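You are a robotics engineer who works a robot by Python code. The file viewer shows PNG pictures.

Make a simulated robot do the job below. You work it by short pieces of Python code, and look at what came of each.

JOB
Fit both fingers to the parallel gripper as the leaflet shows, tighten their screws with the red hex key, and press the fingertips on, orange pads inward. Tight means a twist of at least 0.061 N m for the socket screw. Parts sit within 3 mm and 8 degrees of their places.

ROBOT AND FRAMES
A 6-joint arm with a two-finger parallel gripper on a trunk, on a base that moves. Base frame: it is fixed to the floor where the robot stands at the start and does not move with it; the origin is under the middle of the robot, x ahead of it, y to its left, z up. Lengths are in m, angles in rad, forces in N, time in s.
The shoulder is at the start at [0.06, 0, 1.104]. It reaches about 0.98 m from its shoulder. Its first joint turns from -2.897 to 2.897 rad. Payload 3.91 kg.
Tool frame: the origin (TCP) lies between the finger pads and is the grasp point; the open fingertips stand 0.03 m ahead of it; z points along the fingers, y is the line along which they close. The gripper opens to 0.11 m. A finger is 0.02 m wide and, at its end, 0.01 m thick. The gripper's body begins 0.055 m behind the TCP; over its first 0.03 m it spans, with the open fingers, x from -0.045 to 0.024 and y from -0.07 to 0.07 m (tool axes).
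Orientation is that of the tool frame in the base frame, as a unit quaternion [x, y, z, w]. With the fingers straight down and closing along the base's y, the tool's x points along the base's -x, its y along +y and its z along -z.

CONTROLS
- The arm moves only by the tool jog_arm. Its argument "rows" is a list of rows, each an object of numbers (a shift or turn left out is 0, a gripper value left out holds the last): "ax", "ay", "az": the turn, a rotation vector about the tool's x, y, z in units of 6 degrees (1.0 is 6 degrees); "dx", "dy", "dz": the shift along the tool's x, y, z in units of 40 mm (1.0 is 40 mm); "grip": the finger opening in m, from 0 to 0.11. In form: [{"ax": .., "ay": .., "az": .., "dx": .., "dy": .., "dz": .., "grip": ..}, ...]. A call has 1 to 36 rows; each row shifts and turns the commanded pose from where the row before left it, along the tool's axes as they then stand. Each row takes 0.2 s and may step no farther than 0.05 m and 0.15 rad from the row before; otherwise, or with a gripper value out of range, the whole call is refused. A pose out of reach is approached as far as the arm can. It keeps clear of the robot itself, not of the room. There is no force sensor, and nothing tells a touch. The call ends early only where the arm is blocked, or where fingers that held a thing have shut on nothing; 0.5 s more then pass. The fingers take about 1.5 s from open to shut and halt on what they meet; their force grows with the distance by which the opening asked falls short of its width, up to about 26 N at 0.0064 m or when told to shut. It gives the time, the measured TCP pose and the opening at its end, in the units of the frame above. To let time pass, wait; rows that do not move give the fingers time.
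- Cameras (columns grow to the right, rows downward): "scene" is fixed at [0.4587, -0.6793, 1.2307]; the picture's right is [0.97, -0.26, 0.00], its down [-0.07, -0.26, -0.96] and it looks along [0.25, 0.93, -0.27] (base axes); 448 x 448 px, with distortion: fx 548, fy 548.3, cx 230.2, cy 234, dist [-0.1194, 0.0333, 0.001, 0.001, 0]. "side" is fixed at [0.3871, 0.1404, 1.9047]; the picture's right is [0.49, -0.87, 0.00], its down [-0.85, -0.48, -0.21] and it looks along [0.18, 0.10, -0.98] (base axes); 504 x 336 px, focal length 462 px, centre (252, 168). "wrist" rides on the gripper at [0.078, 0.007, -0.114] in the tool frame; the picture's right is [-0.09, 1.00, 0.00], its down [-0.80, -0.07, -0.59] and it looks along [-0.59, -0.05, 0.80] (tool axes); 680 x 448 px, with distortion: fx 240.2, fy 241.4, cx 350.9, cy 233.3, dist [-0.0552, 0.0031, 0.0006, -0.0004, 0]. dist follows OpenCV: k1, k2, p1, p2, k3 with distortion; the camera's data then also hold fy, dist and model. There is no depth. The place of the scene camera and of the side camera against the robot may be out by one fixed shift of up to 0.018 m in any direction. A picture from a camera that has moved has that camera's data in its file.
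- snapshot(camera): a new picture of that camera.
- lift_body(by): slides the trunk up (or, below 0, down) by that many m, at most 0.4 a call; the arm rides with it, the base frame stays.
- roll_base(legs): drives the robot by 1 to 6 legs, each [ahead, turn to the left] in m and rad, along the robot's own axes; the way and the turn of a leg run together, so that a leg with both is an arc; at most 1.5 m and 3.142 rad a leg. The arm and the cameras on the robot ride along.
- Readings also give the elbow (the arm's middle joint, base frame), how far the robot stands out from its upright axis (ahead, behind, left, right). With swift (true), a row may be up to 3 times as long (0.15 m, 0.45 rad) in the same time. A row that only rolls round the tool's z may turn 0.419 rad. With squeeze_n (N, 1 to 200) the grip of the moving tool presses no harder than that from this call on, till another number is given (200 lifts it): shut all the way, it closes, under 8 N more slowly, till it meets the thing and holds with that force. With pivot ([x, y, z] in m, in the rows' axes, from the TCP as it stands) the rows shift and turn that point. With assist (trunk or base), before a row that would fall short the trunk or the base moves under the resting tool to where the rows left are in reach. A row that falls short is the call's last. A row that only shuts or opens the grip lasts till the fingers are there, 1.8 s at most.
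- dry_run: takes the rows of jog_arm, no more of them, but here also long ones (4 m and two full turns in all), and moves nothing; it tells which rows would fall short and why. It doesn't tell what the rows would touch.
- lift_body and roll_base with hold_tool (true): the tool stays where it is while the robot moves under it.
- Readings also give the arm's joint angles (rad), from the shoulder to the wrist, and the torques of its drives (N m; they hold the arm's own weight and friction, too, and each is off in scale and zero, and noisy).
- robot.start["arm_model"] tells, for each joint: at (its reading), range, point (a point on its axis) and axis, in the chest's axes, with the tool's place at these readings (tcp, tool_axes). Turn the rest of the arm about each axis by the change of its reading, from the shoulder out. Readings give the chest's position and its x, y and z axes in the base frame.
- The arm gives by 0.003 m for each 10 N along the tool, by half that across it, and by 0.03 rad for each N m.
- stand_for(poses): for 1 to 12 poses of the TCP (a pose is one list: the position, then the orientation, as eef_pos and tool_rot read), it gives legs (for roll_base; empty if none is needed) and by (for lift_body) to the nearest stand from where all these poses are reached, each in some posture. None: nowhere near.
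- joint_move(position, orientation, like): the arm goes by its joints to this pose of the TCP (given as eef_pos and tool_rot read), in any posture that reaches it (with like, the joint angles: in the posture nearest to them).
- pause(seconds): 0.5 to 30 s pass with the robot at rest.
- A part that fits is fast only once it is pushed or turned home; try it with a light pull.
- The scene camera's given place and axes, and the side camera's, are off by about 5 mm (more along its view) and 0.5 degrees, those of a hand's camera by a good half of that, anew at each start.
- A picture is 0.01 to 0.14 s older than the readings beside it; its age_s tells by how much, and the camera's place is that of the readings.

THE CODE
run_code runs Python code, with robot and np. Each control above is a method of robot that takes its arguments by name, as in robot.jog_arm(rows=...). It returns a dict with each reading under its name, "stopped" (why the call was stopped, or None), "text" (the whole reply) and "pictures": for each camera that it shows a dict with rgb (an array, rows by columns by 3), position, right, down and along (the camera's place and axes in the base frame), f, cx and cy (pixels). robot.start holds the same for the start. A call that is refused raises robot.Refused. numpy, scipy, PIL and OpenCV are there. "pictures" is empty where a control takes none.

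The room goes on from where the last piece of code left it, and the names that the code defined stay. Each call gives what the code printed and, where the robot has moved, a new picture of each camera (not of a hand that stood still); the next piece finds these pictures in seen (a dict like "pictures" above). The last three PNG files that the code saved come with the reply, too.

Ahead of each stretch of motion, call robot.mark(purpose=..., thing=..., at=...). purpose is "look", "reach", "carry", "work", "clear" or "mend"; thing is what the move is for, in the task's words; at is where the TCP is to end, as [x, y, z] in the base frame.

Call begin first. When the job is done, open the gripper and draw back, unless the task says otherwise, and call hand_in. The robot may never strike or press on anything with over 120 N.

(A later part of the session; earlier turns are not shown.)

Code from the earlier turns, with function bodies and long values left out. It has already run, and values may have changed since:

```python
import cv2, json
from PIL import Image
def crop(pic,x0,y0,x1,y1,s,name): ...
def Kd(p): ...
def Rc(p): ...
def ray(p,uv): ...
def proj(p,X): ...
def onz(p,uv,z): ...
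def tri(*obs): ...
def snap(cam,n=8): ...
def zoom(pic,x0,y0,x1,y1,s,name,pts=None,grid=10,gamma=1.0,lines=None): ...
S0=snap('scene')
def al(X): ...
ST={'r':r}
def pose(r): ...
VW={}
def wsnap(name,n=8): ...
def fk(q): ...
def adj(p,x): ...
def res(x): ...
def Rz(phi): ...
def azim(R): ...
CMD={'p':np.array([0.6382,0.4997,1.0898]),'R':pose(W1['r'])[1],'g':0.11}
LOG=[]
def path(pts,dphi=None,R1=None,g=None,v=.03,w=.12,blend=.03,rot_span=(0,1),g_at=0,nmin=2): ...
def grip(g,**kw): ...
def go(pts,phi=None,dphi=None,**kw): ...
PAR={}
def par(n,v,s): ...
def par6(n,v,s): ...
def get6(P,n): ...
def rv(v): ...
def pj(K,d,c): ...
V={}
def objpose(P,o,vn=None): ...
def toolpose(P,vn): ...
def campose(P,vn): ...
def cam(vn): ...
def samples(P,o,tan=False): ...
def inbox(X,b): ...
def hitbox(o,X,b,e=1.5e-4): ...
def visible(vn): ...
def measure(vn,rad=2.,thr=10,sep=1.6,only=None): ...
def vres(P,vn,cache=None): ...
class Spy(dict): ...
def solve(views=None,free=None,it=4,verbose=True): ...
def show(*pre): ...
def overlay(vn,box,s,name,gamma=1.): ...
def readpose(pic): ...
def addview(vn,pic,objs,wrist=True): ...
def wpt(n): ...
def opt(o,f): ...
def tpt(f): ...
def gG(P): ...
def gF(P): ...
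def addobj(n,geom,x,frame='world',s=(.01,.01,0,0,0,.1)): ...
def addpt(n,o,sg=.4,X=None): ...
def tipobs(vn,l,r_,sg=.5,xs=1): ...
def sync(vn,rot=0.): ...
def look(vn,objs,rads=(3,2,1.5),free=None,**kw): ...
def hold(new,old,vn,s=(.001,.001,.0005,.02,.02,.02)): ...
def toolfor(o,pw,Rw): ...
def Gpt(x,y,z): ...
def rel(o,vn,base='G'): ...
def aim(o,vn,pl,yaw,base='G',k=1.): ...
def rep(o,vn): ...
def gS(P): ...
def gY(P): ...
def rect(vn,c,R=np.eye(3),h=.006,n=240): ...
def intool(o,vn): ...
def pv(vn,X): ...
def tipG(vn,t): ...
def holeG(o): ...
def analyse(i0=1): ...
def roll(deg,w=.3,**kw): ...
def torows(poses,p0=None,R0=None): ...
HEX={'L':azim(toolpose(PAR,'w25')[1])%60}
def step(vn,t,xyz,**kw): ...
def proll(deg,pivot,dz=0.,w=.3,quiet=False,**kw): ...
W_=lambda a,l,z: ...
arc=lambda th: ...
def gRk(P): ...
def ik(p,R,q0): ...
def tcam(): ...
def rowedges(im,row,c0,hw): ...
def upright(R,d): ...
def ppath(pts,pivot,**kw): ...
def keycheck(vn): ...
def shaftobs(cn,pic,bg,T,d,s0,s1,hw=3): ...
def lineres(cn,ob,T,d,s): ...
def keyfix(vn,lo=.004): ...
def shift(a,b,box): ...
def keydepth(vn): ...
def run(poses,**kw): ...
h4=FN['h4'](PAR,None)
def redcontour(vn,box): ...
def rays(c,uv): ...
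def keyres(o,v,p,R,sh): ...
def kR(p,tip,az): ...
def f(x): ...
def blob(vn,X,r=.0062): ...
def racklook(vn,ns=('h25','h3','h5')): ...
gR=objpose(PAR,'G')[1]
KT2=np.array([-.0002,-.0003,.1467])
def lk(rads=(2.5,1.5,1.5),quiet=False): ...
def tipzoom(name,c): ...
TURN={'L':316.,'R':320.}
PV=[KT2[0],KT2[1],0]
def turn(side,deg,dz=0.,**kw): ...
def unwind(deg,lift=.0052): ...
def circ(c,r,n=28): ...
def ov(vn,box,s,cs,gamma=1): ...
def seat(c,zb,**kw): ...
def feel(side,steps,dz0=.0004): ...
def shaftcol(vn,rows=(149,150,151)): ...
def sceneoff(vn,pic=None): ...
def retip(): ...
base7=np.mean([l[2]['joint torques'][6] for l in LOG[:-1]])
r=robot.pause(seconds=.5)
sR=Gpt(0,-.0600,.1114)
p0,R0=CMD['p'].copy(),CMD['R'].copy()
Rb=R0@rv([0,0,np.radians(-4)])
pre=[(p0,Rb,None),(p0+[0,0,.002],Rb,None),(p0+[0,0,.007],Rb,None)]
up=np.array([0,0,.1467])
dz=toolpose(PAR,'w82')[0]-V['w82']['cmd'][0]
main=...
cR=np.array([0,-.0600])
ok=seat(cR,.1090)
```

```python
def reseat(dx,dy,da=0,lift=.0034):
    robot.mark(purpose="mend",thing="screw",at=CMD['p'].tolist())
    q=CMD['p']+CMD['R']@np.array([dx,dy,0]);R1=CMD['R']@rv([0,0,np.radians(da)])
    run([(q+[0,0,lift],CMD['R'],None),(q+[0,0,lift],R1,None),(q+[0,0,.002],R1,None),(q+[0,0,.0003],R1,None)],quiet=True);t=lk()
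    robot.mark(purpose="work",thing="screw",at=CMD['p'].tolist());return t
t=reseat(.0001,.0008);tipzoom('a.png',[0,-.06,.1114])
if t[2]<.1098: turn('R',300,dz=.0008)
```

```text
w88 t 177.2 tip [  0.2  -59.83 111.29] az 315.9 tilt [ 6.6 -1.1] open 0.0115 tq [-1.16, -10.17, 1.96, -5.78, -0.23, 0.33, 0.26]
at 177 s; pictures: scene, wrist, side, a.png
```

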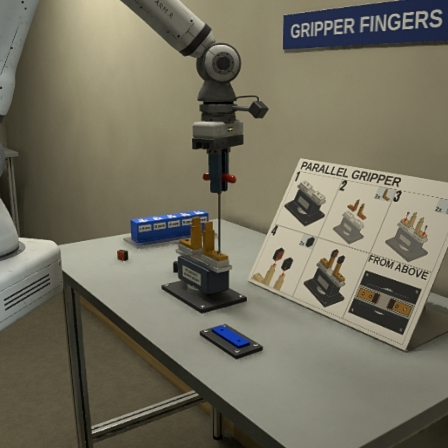

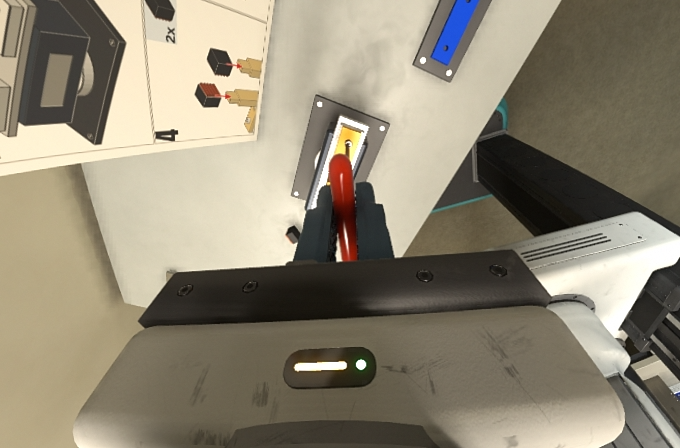

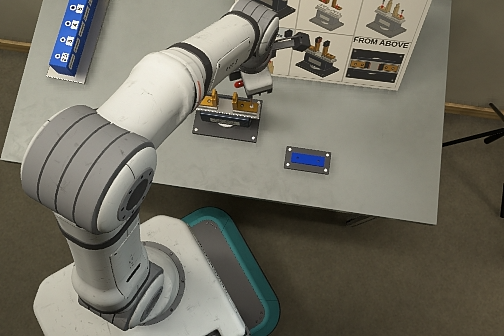

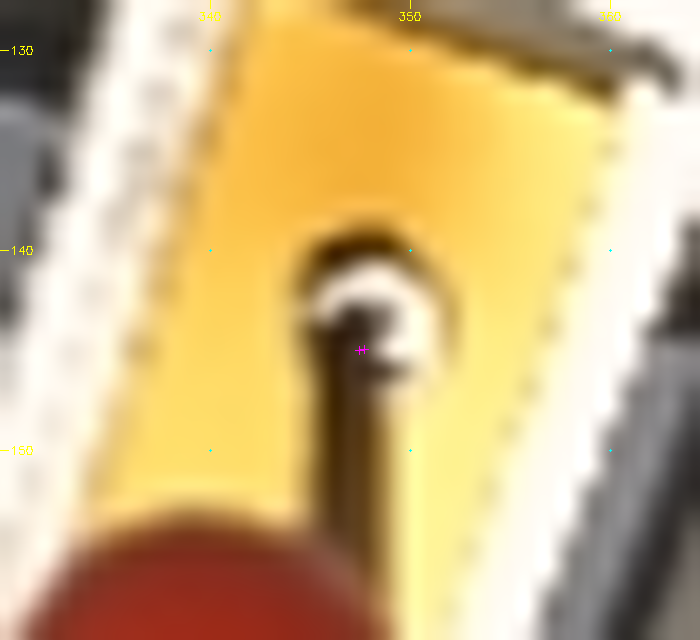

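```python
robot.mark(purpose="mend",thing="screw",at=CMD['p'].tolist())
go([CMD['p']+[0,0,.0052]],v=.004,quiet=True);lk();retip();tipzoom('a.png',[0,-.06,.1114]);print(sceneoff(ST['v']))
Image.fromarray(cv2.resize(VW[ST['v']]['rgb'][134:160,338:358],None,fx=26,fy=26,interpolation=cv2.INTER_NEAREST)).save('b.png')
```

```text
w89 t 178.0 tip [ -0.37 -59.83 113.21] az 315.9 tilt [ 0.1 -4.3] open 0.0115 tq [-0.91, -14.51, 1.68, -7.63, 0.0, 0.14, 0.2]
retip [ -0.7     -0.8353 146.7   ] [  0.0908 -59.6143 113.2055]
(np.float64(1.1983622606895605), np.float64(-0.007590220934178753))
at 178 s; pictures: scene, wrist, side, a.png, b.png
```

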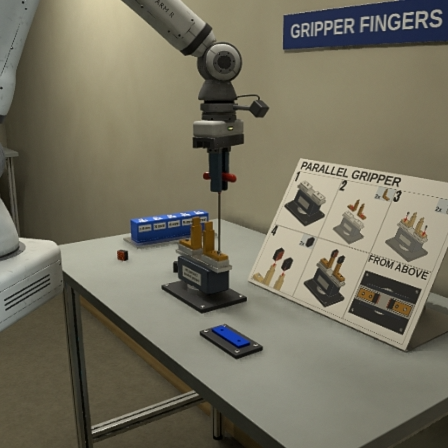

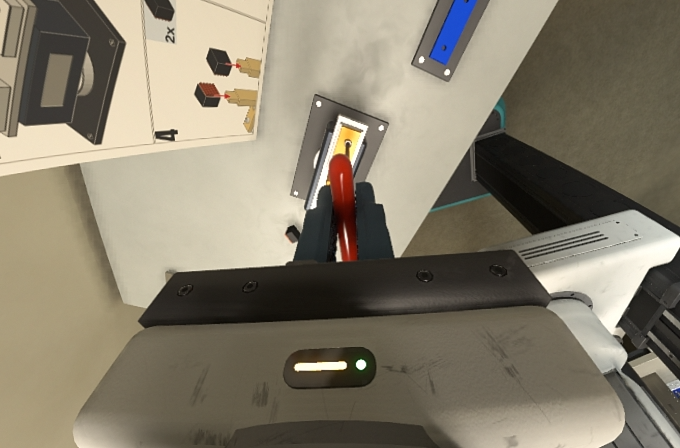

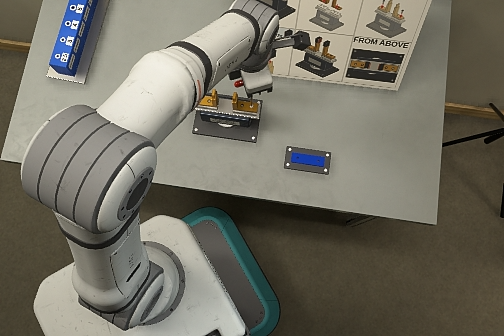

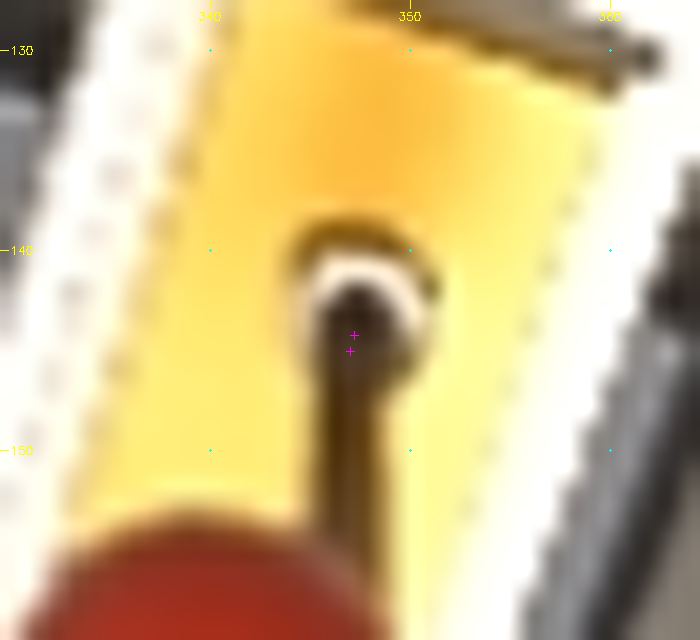

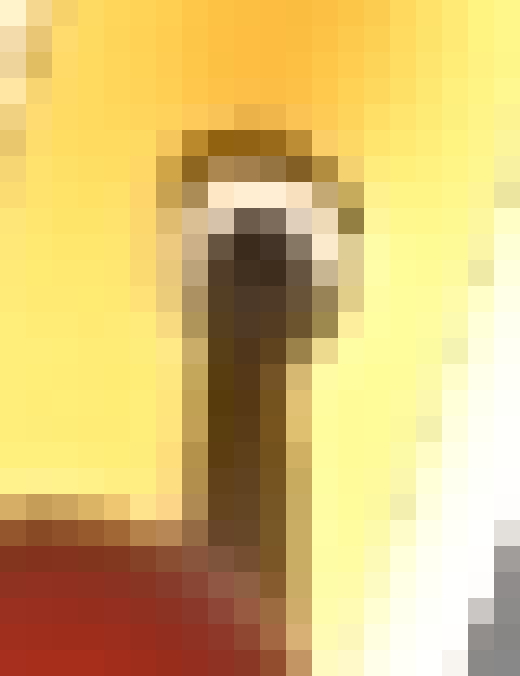

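```python
q=CMD['p']+CMD['R']@np.array([.0004,.0006,.0052])
run([(q+[0,0,d],CMD['R'],None) for d in(.0048,.0035,.002,0)],quiet=True);t=lk();tipzoom('a.png',[0,-.06,.1114])
if t[2]<.1098:
    robot.mark(purpose="work",thing="screw",at=CMD['p'].tolist());turn('R',300,dz=.0008)
```

```text
w90 t 179.0 tip [ -0.06 -60.32 108.16] az 315.9 tilt [ 0.2 -4.9] open 0.0115 tq [-1.4, -13.48, 2.07, -7.67, -0.08, -0.1, 0.27]
R 620.0 q7 2.875 w91 t 182.8 tip [ -0.1  -59.88 107.72] az 15.9 tilt [-0.1 -5.4] open 0.0115 tq [-1.15, -13.53, 1.74, -6.7, -0.05, 0.12, 0.2]
at 183 s; pictures: scene, wrist, side, a.png
```

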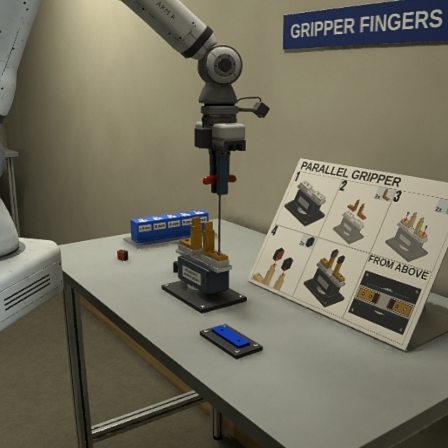

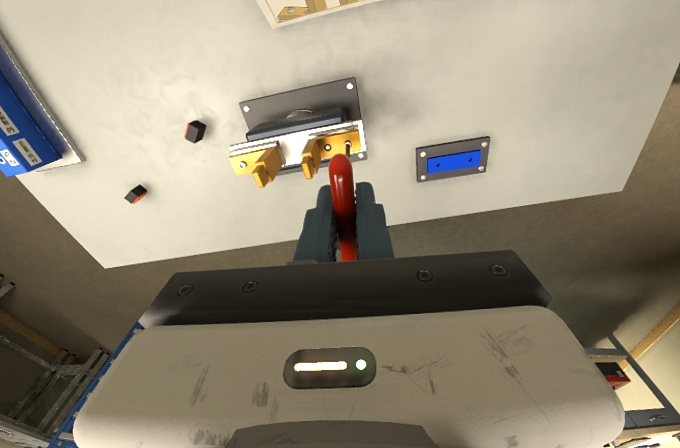

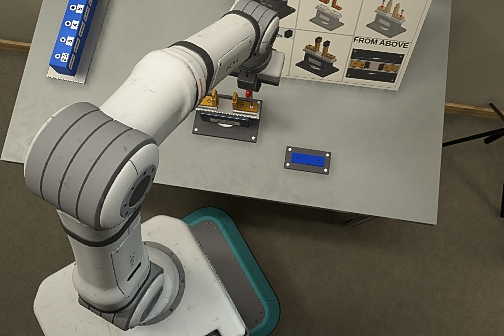

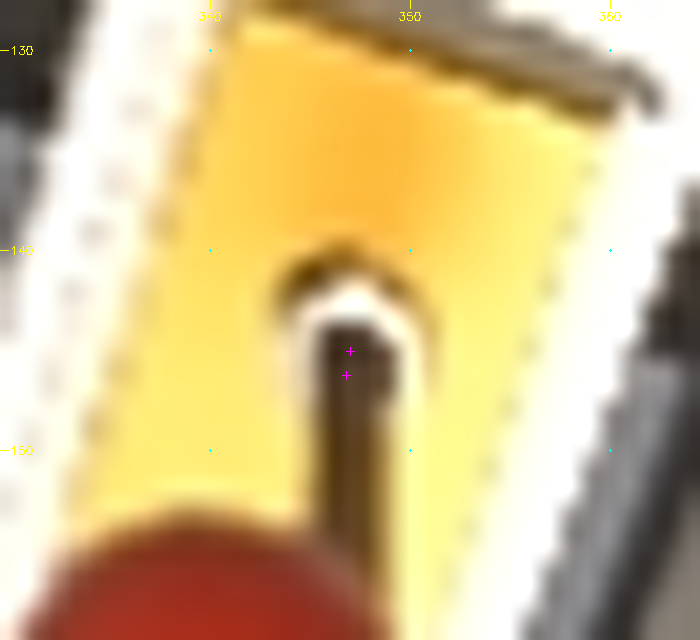

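```python
cR=np.array([-.0001,-.0603])
for zb in(.1075,.1068):
    unwind(305,.0058);TURN['R']-=5;retip()
    if not seat(cR,zb): tipzoom('a.png',[0,-.06,zb+.003]);print('not seated');break
    r=turn('R',305,dz=.0007)
    if r['opening']>.0122 or r['joint torques'][6]>.36: break
```

```text
w92 t 186.6 tip [ -0.18 -60.03 113.6 ] az 321.0 tilt [ 0.8 -2.7] open 0.0115 tq [-1.17, -14.39, 1.93, -7.72, -0.04, 0.07, 0.21]
retip [ -0.7    -0.322 146.7  ] [ -0.6251 -60.2852 113.5984]
w93 t 187.4 tip [ -0.27 -60.26 107.55] az 320.9 tilt [-0.2 -4.4] open 0.0115 tq [-0.94, -12.08, 1.96, -6.36, 0.01, -0.08, 0.23]
R 920.0 q7 2.871 w94 t 191.2 tip [ -0.1  -60.29 107.06] az 16.3 tilt [-3.1 -4.1] open 0.0115 tq [-0.3, -12.83, 2.16, -6.22, 0.11, 0.07, 0.2]
w95 t 195.0 tip [ -0.37 -60.46 111.11] az 320.9 tilt [-0.3 -5. ] open 0.0115 tq [-0.84, -14.24, 2.01, -8.39, 0.01, 0.07, 0.31]
retip [ -0.7    -0.322 146.7  ] [ -0.3719 -60.461  111.1053]
w96 t 196.1 tip [ -0.18 -60.34 107.1 ] az 320.9 tilt [-0.8 -5.3] open 0.0115 tq [-0.89, -12.62, 2.08, -6.93, 0.01, -0.05, 0.25]
R 1220.0 q7 2.876 w97 t 200.0 tip [ -0.09 -60.6  106.41] az 16.0 tilt [-5.2 -7.2] open 0.0115 tq [-1.19, -12.17, 1.96, -6.69, 0.08, -0.19, 0.23]
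at 200 s; pictures: scene, wrist, side
```

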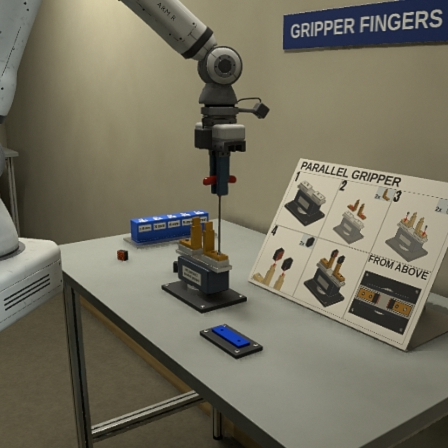

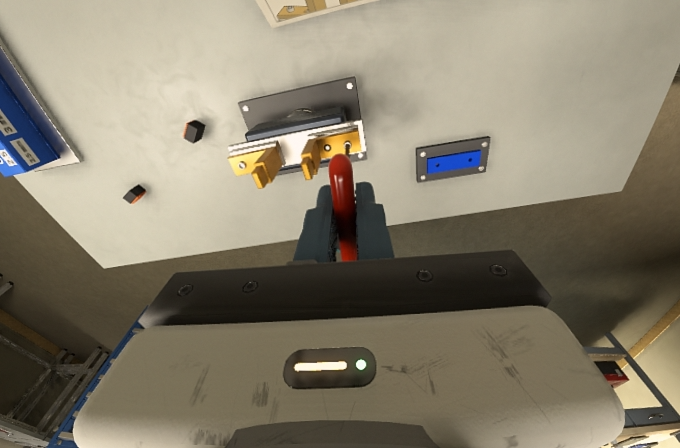

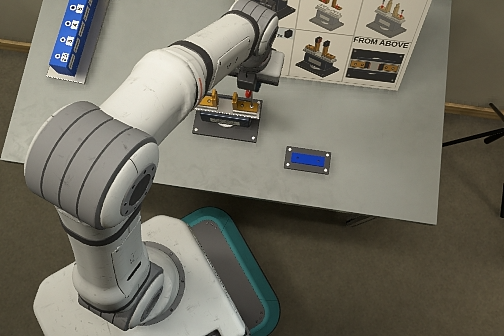

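```python
unwind(305,.0058);TURN['R']-=5;retip();res_=False
if seat(cR,.1064,squeeze_n=10):
    res_=feel('R',[205,55,45],dz0=.0006)
    if not res_:
        unwind(305,.0055);TURN['R']-=5;retip()
        if seat(cR,.1057): res_=feel('R',[45,40,40,40,40,35,35,30])
        else: tipzoom('a.png',[0,-.06,.1087]);print('not seated')
else: tipzoom('a.png',[0,-.06,.1094]);print('not seated')
```

```text
w98 t 203.8 tip [  0.14 -60.05 109.99] az 320.7 tilt [ 1.2 -6.3] open 0.0115 tq [-1.26, -14.76, 2.1, -8.09, -0.08, 0.21, 0.29]
retip [ -0.7    -0.322 146.7  ] [  0.1391 -60.0508 109.9925]
w99 t 204.7 tip [ -0.44 -60.65 106.44] az 320.8 tilt [-0.9 -5.2] open 0.0116 tq [-1.2, -13.3, 1.93, -7.09, -0.15, 0.01, 0.32]
R 1420.0 q7 1.127 w100 t 207.5 tip [ -0.35 -59.92 106.14] az 116.2 tilt [-2.  -4.2] open 0.0116 tq [-0.3, -12.52, 1.69, -7.21, 0.09, 0.32, 0.15]
R 1475.0 q7 2.1 w101 t 208.7 tip [  0.58 -60.   106.39] az 60.7 tilt [ 1.6 -7.2] open 0.0116 tq [-0.69, -12.4, 1.85, -7.35, 0.11, 0.34, 0.21]
R 1520.0 q7 2.882 w102 t 209.9 tip [  0.32 -60.11 105.68] az 15.8 tilt [-5.8 -6.3] open 0.0116 tq [-1.07, -13.32, 1.96, -6.7, -0.06, 0.06, 0.21]
w103 t 213.6 tip [  0.64 -61.09 110.33] az 321.1 tilt [ 1.6 -6.1] open 0.0116 tq [-0.48, -15.24, 2.05, -8.14, -0.01, 0.24, 0.3]
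retip [ -0.7    -0.267 146.7  ] [  0.5894 -61.1175 110.3278]
w104 t 214.7 tip [ -0.2  -60.55 105.32] az 320.9 tilt [ 2.6 -6.7] open 0.0116 tq [-1.15, -13.85, 1.82, -7.45, -0.01, 0.27, 0.31]
R 1560.0 q7 -1.667 w105 t 215.9 tip [ -0.98 -60.18 105.27] az 276.0 tilt [ 1.  -5.3] open 0.0116 tq [-0.64, -12.73, 1.62, -7.3, 0.07, 0.3, 0.31]
R 1600.0 q7 -0.972 w106 t 216.8 tip [ -0.58 -59.67 105.16] az 235.9 tilt [-0.7 -2.7] open 0.0116 tq [-0.52, -12.46, 2.17, -6.83, -0.01, 0.41, 0.2]
R 1640.0 q7 -0.271 w107 t 217.8 tip [ -0.96 -60.18 105.8 ] az 195.8 tilt [-1.5 -0.5] open 0.0116 tq [-0.57, -13.3, 2.03, -6.84, 0.04, 0.13, 0.23]
R 1680.0 q7 0.428 w108 t 218.9 tip [ -0.6  -59.59 105.61] az 156.0 tilt [-1.3 -0.8] open 0.0116 tq [-1.21, -13.34, 2.09, -6.87, 0.07, 0.15, 0.31]
R 1720.0 q7 1.127 w109 t 219.8 tip [ -0.23 -59.15 105.23] az 116.0 tilt [ 0.7 -3.5] open 0.0116 tq [-0.82, -12.71, 1.81, -6.77, 0.04, 0.18, 0.21]
R 1755.0 q7 1.737 w110 t 220.7 tip [ -0.07 -59.   105.63] az 81.0 tilt [-2.2  0.6] open 0.0116 tq [-0.6, -12.96, 1.54, -6.52, 0.15, 0.31, 0.27]
R 1790.0 q7 2.344 w111 t 221.5 tip [ -0.1  -59.24 105.29] az 45.9 tilt [-1.3  0.6] open 0.0116 tq [-0.13, -13.24, 1.79, -6.4, -0.11, 0.16, 0.26]
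R 1820.0 q7 2.873 w112 t 222.4 tip [ -0.23 -59.67 104.94] az 16.0 tilt [ 2.4 -3.2] open 0.0116 tq [-0.55, -13.19, 1.8, -6.66, 0.09, 0.07, 0.26]
at 222 s; pictures: scene, wrist, side
```

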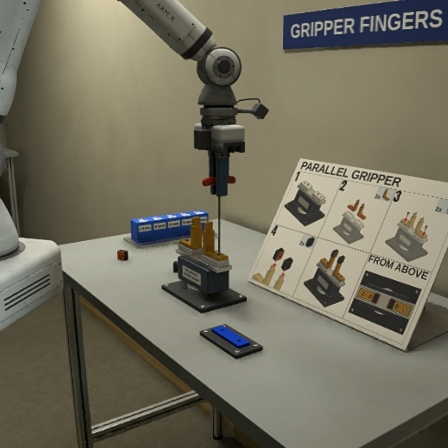

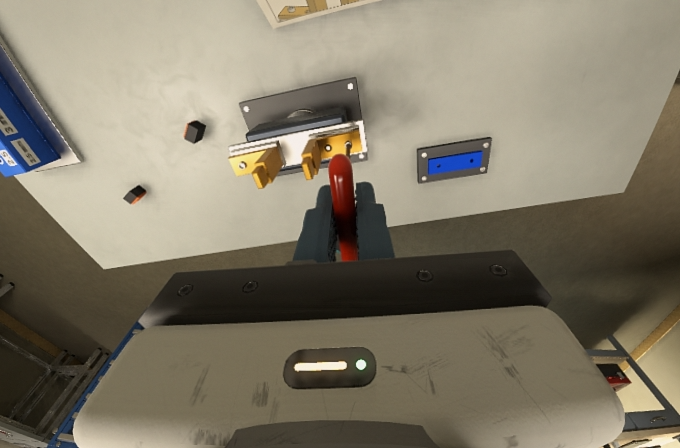

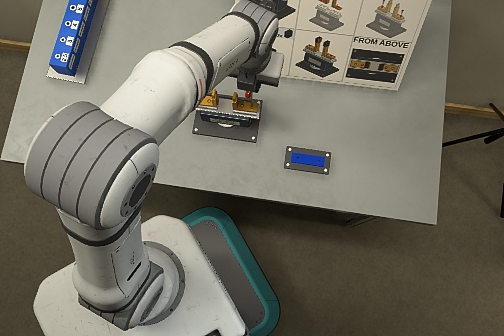

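```python
unwind(185,.0058);TURN['R']-=5;retip();cR=np.array([-.0002,-.0599])
if seat(cR,.1051): res_=feel('R',[20,10,8,8,10,15,20,25,25,25])
else: print('not seated')
tipzoom('a.png',[0,-.06,.108])
```

```text
w113 t 224.9 tip [  0.22 -59.28 109.24] az 200.9 tilt [-1.1 -0.5] open 0.0116 tq [-0.74, -14.15, 1.68, -7.85, -0.06, 0.08, 0.34]
retip [ -0.7     0.063 146.7  ] [  0.2164 -58.9541 109.2386]
w114 t 226.0 tip [ -0.38 -59.58 108.09] az 200.8 tilt [-0.7 -1.9] open 0.0116 tq [-1.51, -10.83, 1.88, -5.76, 0.03, -0.03, 0.29]
not seated
at 226 s; pictures: scene, wrist, side, a.png
```

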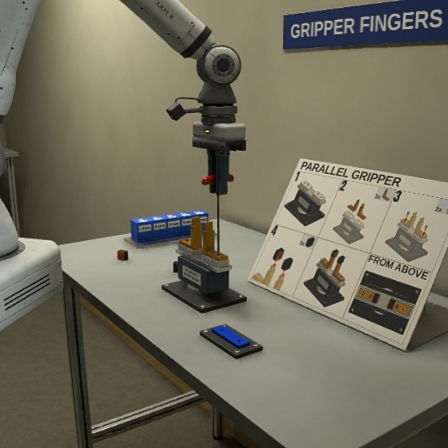

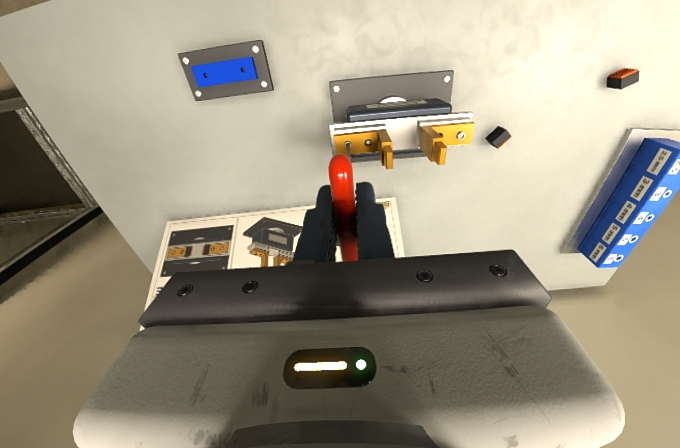

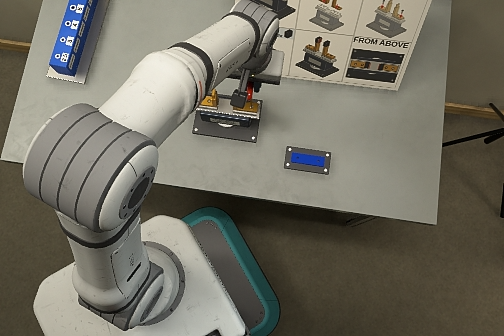

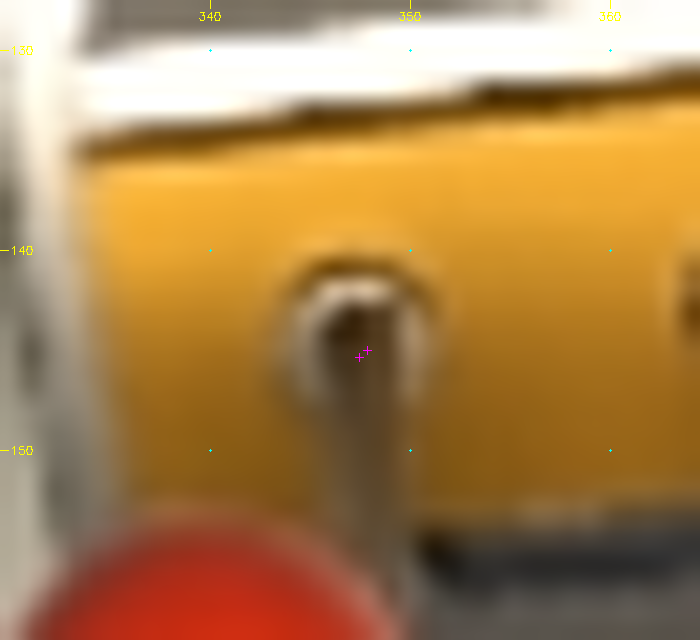

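```python
robot.mark(purpose="mend",thing="screw",at=CMD['p'].tolist())
go([CMD['p']+[0,0,.0052]],v=.004,quiet=True);lk()
cR=np.array([0,-.0602])
ok=seat(cR,.1051);tipzoom('a.png',[0,-.06,.108])
if ok:
    robot.mark(purpose="work",thing="screw",at=CMD['p'].tolist());res_=feel('R',[20,10,8,8,10,15,20,25,25,25])
else: print('not seated')
```

```text
w115 t 226.9 tip [ -0.58 -60.04 109.85] az 200.8 tilt [-1.5 -0.8] open 0.0116 tq [-1.52, -14.47, 1.83, -8.24, -0.02, 0.23, 0.3]
w116 t 227.9 tip [ -0.12 -59.65 107.85] az 200.8 tilt [ 0.3 -1.1] open 0.0116 tq [-0.82, -8.36, 1.84, -3.74, -0.06, 0.0, 0.25]
not seated
at 228 s; pictures: scene, wrist, side, a.png
```

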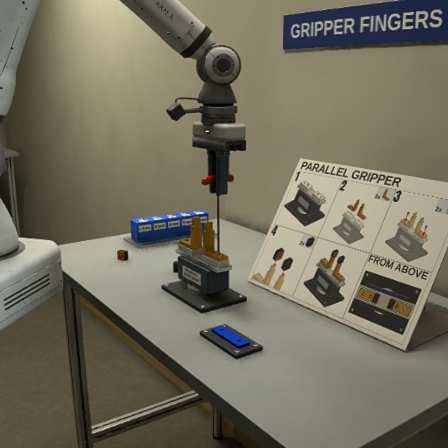

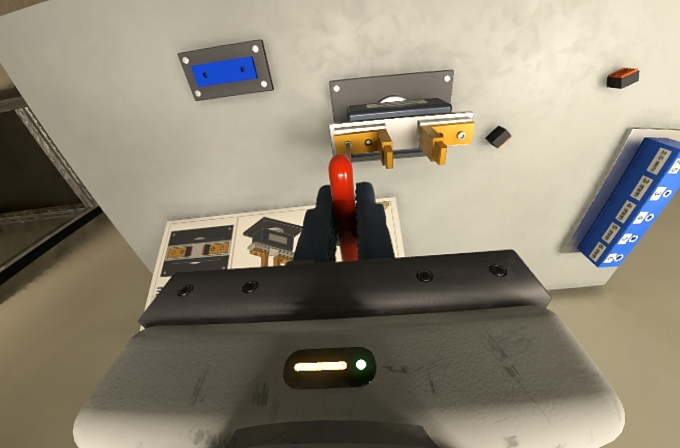

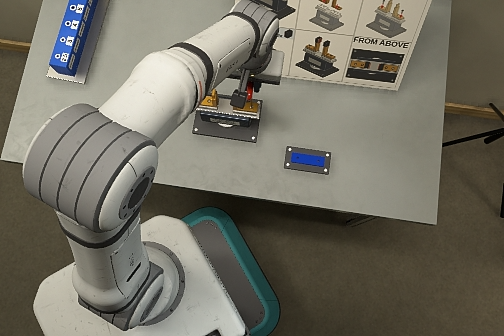

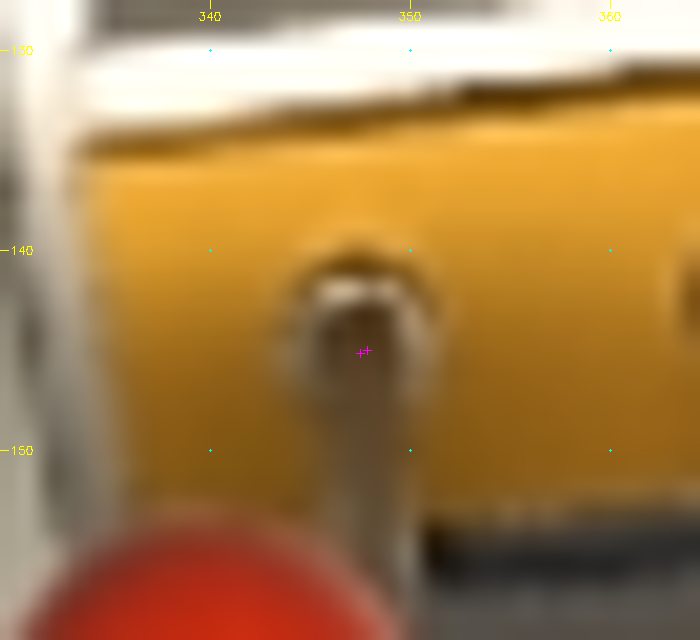

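```python
q=CMD['p']+[0,0,.0052];q2=q+gR@np.array([-.0002,-.0007,0])
run([(q-[0,0,.002],CMD['R'],None),(q,CMD['R'],None),(q2,CMD['R'],None)],quiet=True);lk();print(shaftcol(ST['v']))
cR=np.array([-.0004,-.0605])
ok=seat(cR,.1053);tipzoom('a.png',[0,-.06,.108])
if ok:
    robot.mark(purpose="work",thing="screw",at=CMD['p'].tolist());res_=feel('R',[20,10,8,8,10,15,20,25,25,25])
else: print('not seated')
```

```text
w117 t 228.7 tip [  0.77 -60.23 108.69] az 200.8 tilt [-1.5 -1.1] open 0.0116 tq [-0.68, -14.33, 2.08, -8.3, 0.04, 0.21, 0.25]
347.5333333333344
w118 t 229.3 tip [ -0.44 -60.78 108.4 ] az 200.8 tilt [-1.1 -1.2] open 0.0116 tq [-1.23, -14.76, 1.87, -7.77, -0.07, 0.11, 0.26]
w119 t 230.3 tip [ -0.41 -60.62 107.88] az 200.8 tilt [-0.9 -0.8] open 0.0116 tq [-0.63, -10.65, 1.78, -5.8, 0.06, -0.09, 0.2]
not seated
at 230 s; pictures: scene, wrist, side, a.png
```

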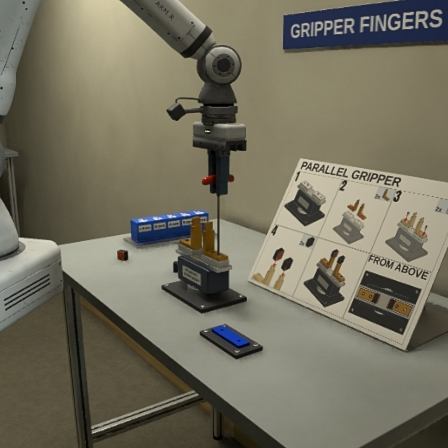

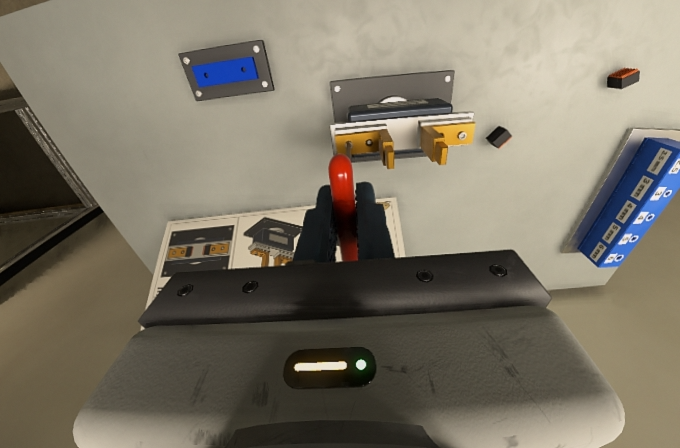

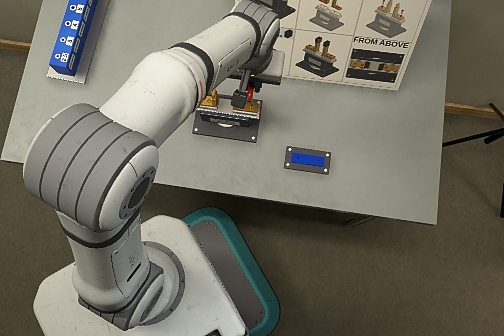

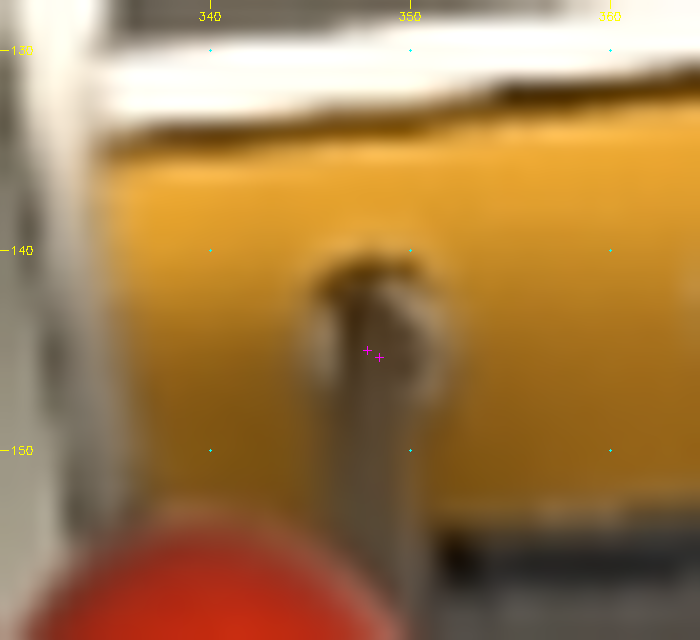

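```python
vn=ST['v'];pic=snap('scene',10);print(sceneoff(vn,pic),shift('w95',vn,(320,152,360,185)))
p,R=toolpose(PAR,vn)
def sline(pic,vn):
    p,R=toolpose(PAR,vn);T=p+R@KT2;ob=shaftobs('S',pic,S0,T,R[:,2],.008,.10);c=np.polyfit(ob[:,1],ob[:,0],1);u=pv('S',T)[0];return np.polyval(c,u[1]),u,len(ob)
for v in('w85','w89',vn): print(v,sline(VW[v+'s'],v),tipG(v,KT2)*1e3)
print(pv('S',Gpt(0,-.06,.108)))
ims=[]
for v in('w85','w89',vn):
    zoom(VW[v+'s'],209,232,229,260,22,'t.png',pts=pv('S',Gpt(0,-.06,.108 if v==vn else .1114)));ims.append(np.array(Image.open('t.png')))
Image.fromarray(np.hstack(ims)).save('a.png')
Image.fromarray(np.hstack([cv2.resize(np.clip(VW[v]['rgbf'][135:157,339:357]*1.6,0,255).astype(np.uint8),None,fx=12,fy=12,interpolation=cv2.INTER_CUBIC) for v in('w107','w113','w114','w115','w116','w117','w118','w119')])).save('b.png')
```

```text
(np.float64(-1.0535783346713985), np.float64(-0.005592179496861223)) [ 0.013  -0.8614]
w85 (np.float64(218.99170451571567), array([218.5028, 247.7606]), 46) [ -0.8342 -61.1047 118.2571]
w89 (np.float64(218.70416341767506), array([218.2371, 250.0899]), 47) [ -0.7235 -59.9938 113.2081]
w119 (np.float64(217.9162616325241), array([218.5637, 252.7443]), 46) [ -0.408  -60.6234 107.884 ]
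[[218.5547 252.5727]]
at 230 s; pictures: t.png, a.png, b.png
```

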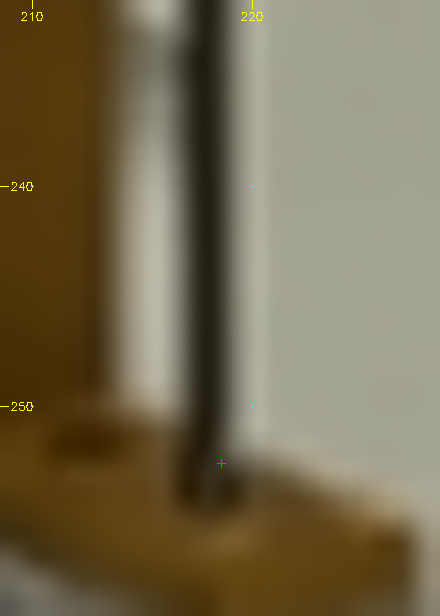

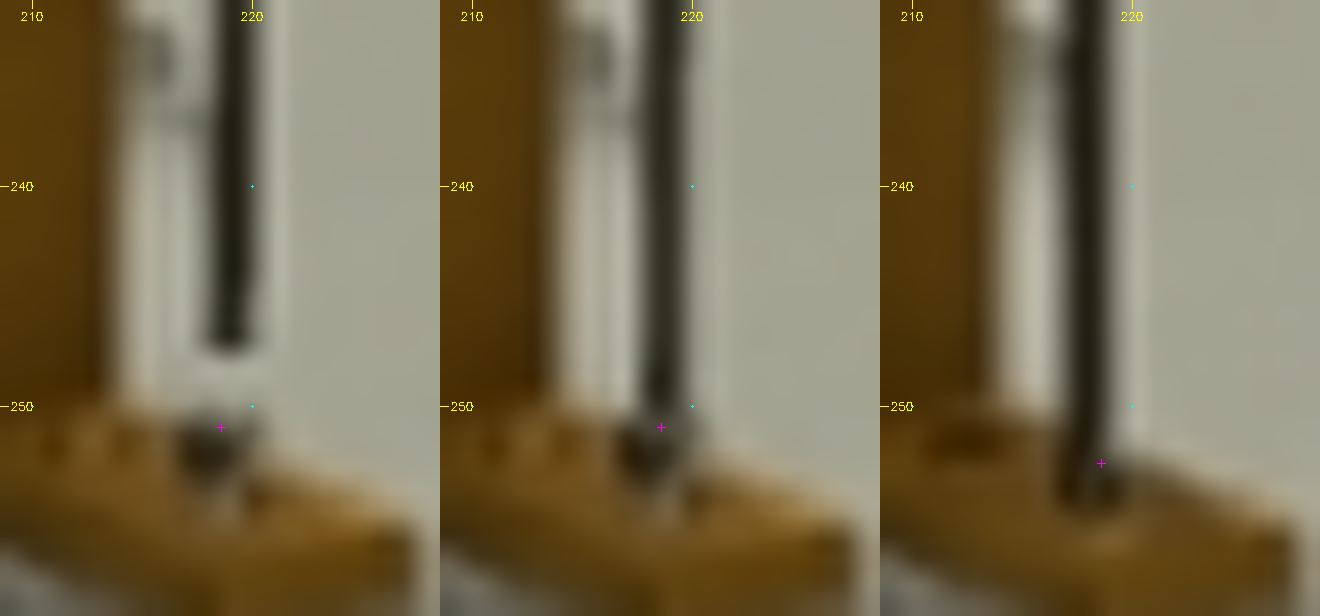

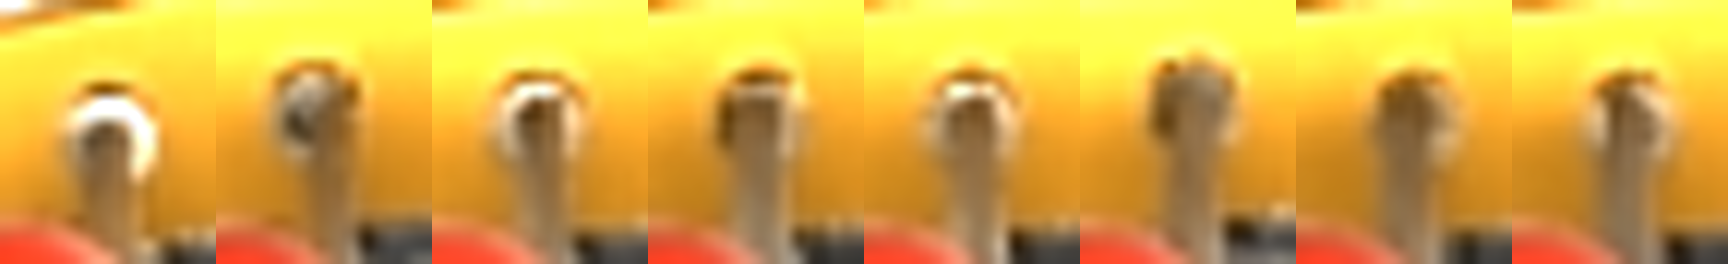

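```python
KT2[0]=.0007;PV[:2]=KT2[:2];cR=np.array([0,-.06005]);t=tipG(ST['v'],KT2)
q=CMD['p']+[0,0,.0052];q2=q+gR@np.r_[(cR-t[:2])*.8,0]
run([(q-[0,0,.002],CMD['R'],None),(q,CMD['R'],None),(q2,CMD['R'],None)],quiet=True);lk();print(sline(snap('scene',6),ST['v']))
ok=seat(cR,.1053);tipzoom('a.png',[0,-.06,.108])
if ok:
    robot.mark(purpose="work",thing="screw",at=CMD['p'].tolist());res_=feel('R',[20,10,8,8,10,15,20,25,25,25])
else: print('not seated',sline(snap('scene',6),ST['v']))
```

```text
w120 t 231.0 tip [ -1.85 -60.66 109.63] az 200.8 tilt [-0.9 -0.6] open 0.0116 tq [-0.93, -14.48, 1.84, -8.01, 0.02, 0.25, 0.21]
(np.float64(217.9154968010966), array([217.9645, 252.0265]), 47)
w121 t 231.7 tip [  0.2  -59.58 110.22] az 200.8 tilt [-0.5 -0.7] open 0.0116 tq [-1.14, -14.91, 1.78, -8.36, -0.11, 0.28, 0.29]
w122 t 232.8 tip [ -0.04 -60.14 104.85] az 200.8 tilt [-0.9 -0.7] open 0.0116 tq [-0.66, -13.15, 2.05, -6.91, 0.01, 0.14, 0.15]
R 1835.0 q7 -0.021 w123 t 233.8 tip [  0.04 -60.09 104.92] az 181.6 tilt [ 0.9 -1.5] open 0.0116 tq [-0.7, -12.18, 1.76, -6.28, 0.14, 0.19, 0.41]
RESISTS
at 234 s; pictures: scene, wrist, side, a.png
```

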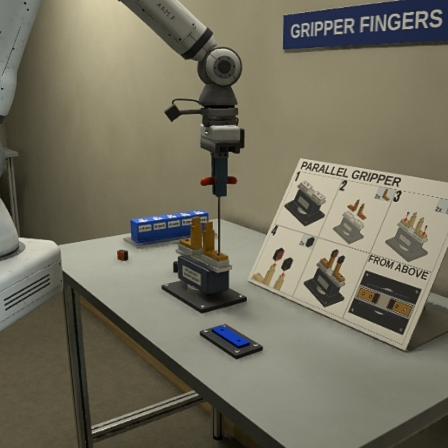

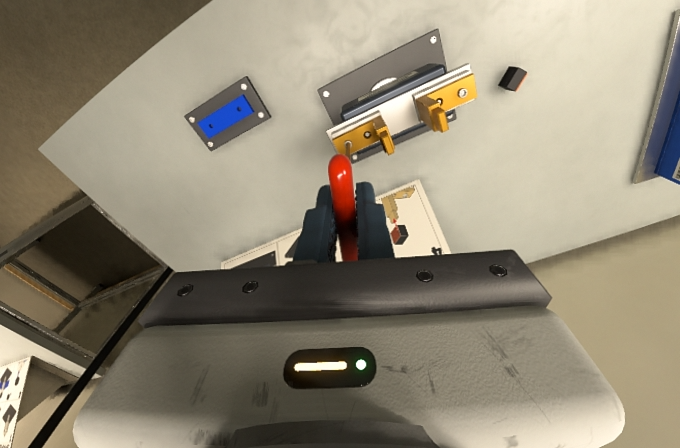

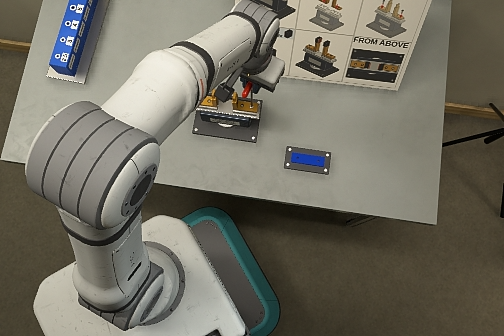

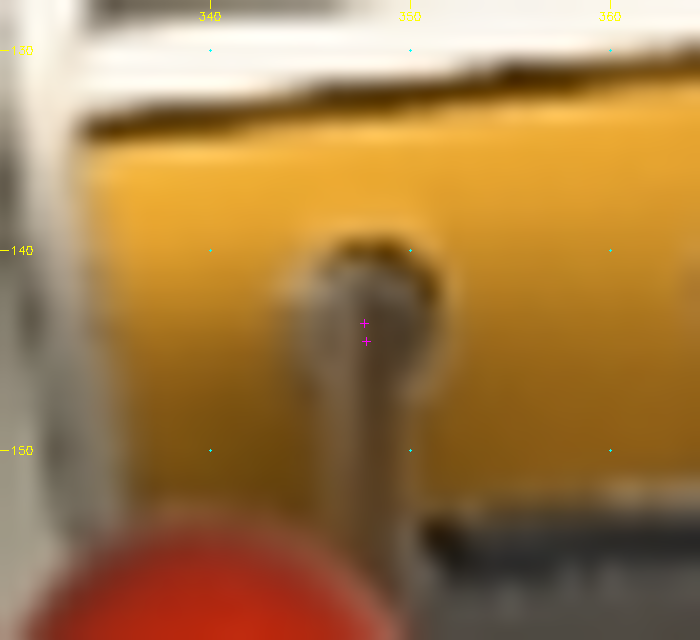

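```python
print(shift('w122','w123',(320,152,360,185)))
turn('R',1.2);print(shift('w122',ST['v'],(320,152,360,185)))
```

```text
[-0.5851 -0.3644]
R 1836.2 q7 0.0 w124 t 234.2 tip [  0.04 -60.15 104.92] az 180.5 tilt [ 0.5 -1.5] open 0.0116 tq [-0.64, -13.28, 1.98, -6.54, 0.15, 0.08, 0.41]
[-0.6234 -0.393 ]
at 234 s; pictures: scene, wrist, side
```

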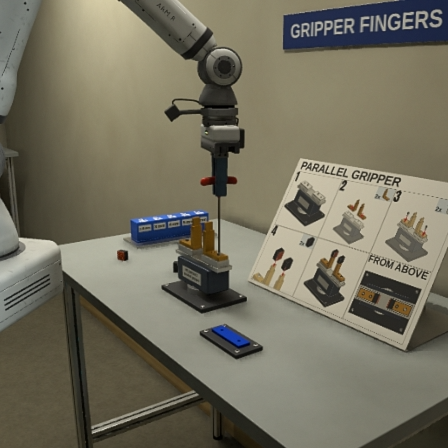

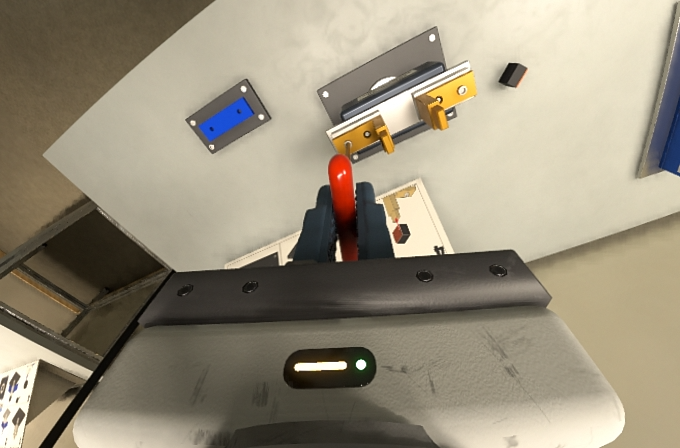

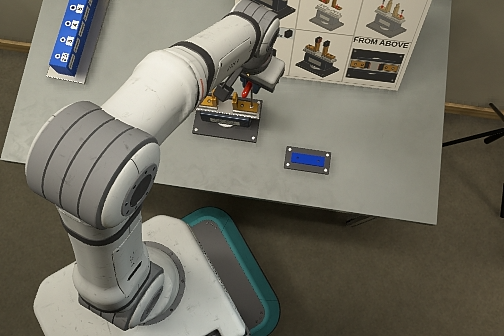

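```python
turn('R',4);print(shift('w122',ST['v'],(320,152,360,185)))
```

```text
R 1840.2 q7 0.072 w125 t 234.7 tip [  0.05 -60.23 104.97] az 176.4 tilt [ 0.9 -1.1] open 0.0116 tq [-0.74, -12.44, 1.88, -6.4, 0.14, 0.21, 0.49]
[-0.8151 -0.3442]
at 235 s; pictures: scene, wrist, side
```

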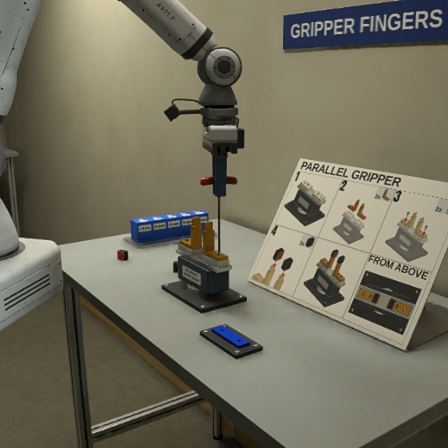

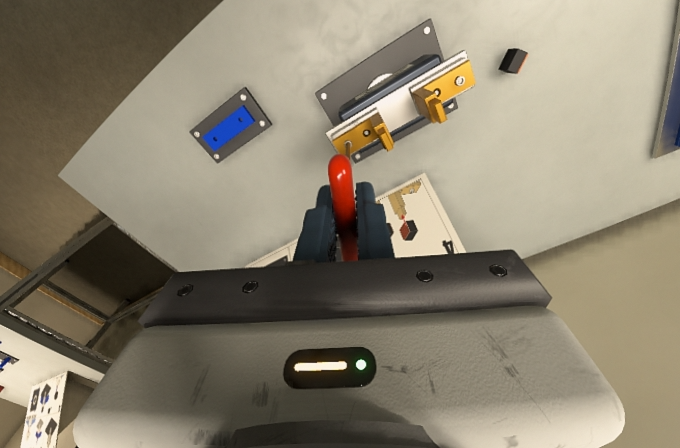

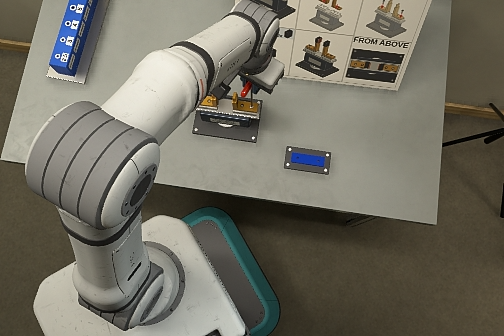

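```python
robot.mark(purpose="carry",thing="red hex key",at=(h4+[0,0,.095]).tolist())
p0,R0=CMD['p'].copy(),CMD['R'].copy();Rb=R0@rv([0,0,np.radians(-4)])
run([(p0,Rb,None),(p0+[0,0,.002],Rb,None),(p0+[0,0,.008],Rb,None)],quiet=True);lk();sync(ST['v'],1.)
KT2[2]=.1463
go([np.r_[CMD['p'][:2],1.145],Gpt(0,.10,0)+[0,0,.344],h4+[0,0,.19],h4+[0,0,.1463+.008]],phi=260,blend=.035,rot_span=(.1,.9),v=.035,squeeze_n=16)
racklook('k1',('h25','h3','h5','h6'));p,R=toolpose(PAR,'k1');print((p+R@KT2-h4)*1e3,R[:,2]);zoom(VW['k1'],325,120,375,170,14,'a.png',pts=pv('k1',[p+R@KT2,h4]))
```

```text
w126 t 235.8 tip [  0.2  -60.25 110.45] az 180.0 tilt [ 1.8 -1.1] open 0.0116 tq [-0.94, -14.58, 1.74, -8.47, 0.07, 0.26, 0.22]
sync mm [ 0.29 -0.19  1.29] mrad [-1.1 -1.8  9.8]
t 240.5 stop None cmd [0.6661 0.808  1.0208] err mm [ 1.2 -0.7 -1.1] rot mrad [-2.6  3.1 -2.4] open 0.0115 
  q [0.162, 0.791, 0.0, 1.246, 0.002, 1.107, -0.517] tq [-0.79, -25.32, 1.88, -9.0, -0.02, 0.13, 0.24] chest [0.2158, 0.2495, 1.1033]
h25 [-0.1656 -0.5662]
h3 [-0.4496 -0.2683]
h5 [-0.4816  0.055 ]
h6 [-0.4763  0.2032]
[-0.582  -0.7297  7.1566] [-0.0043 -0.0019 -1.    ]
at 240 s; pictures: scene, wrist, side, a.png
```

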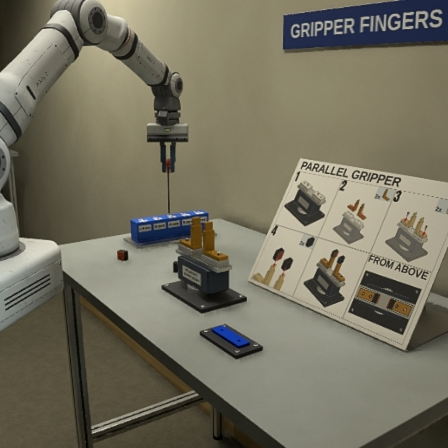

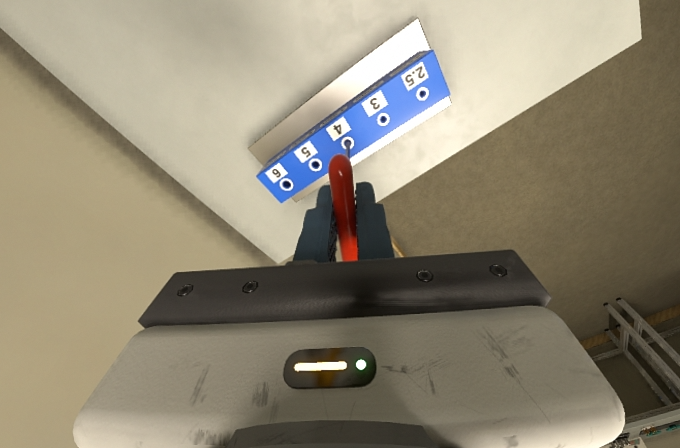

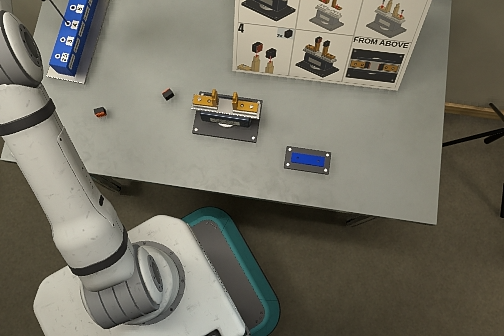

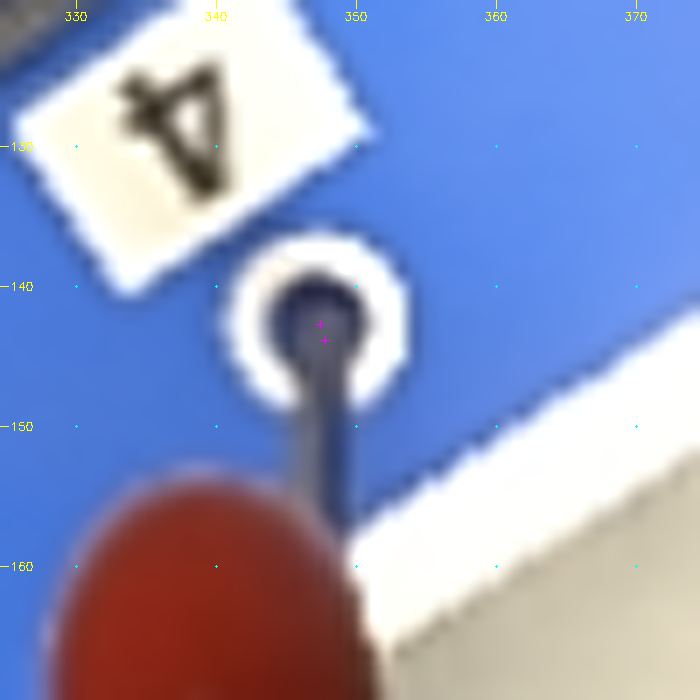

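```python
q=CMD['p']+[.0003,.0006,0]
r=run([(q-[0,0,d],CMD['R'],None) for d in(.002,.006,.010,.013)])
if r['joint torques'][1]<-23.5:
    r=go([CMD['p']+[-.0002,-.0001,-.0448]],v=.012)
    racklook('k2');p,R=toolpose(PAR,'k2');print((p+R@KT2-h4)*1e3,R[:,2])
```

```text
t 241.7 stop None cmd [0.6664 0.8086 1.0078] err mm [ 1.4  0.6 -2.2] rot mrad [-2.3  5.9 -2.4] open 0.0115 
  q [0.164, 0.813, 0.0, 1.246, 0.003, 1.087, -0.517] tq [-0.48, -25.62, 1.94, -9.06, -0.13, -0.04, 0.24] chest [0.2158, 0.2495, 1.1032]
t 243.2 stop None cmd [0.6662 0.8085 0.963 ] err mm [ 3.   0.7 -0.9] rot mrad [-2.3  5.9 -2.4] open 0.0115 
  q [0.164, 0.862, 0.0, 1.281, 0.003, 1.002, -0.518] tq [-0.85, -25.78, 1.93, -8.4, -0.12, 0.08, 0.25] chest [0.2159, 0.2496, 1.1033]
h25 [-0.4953 -0.987 ]
h3 [-0.7928 -0.7126]
h5 [-0.5563 -0.4116]
[  0.8997   0.2093 -51.0997] [-0.0053 -0.002  -1.    ]
at 243 s; pictures: scene, wrist, side
```

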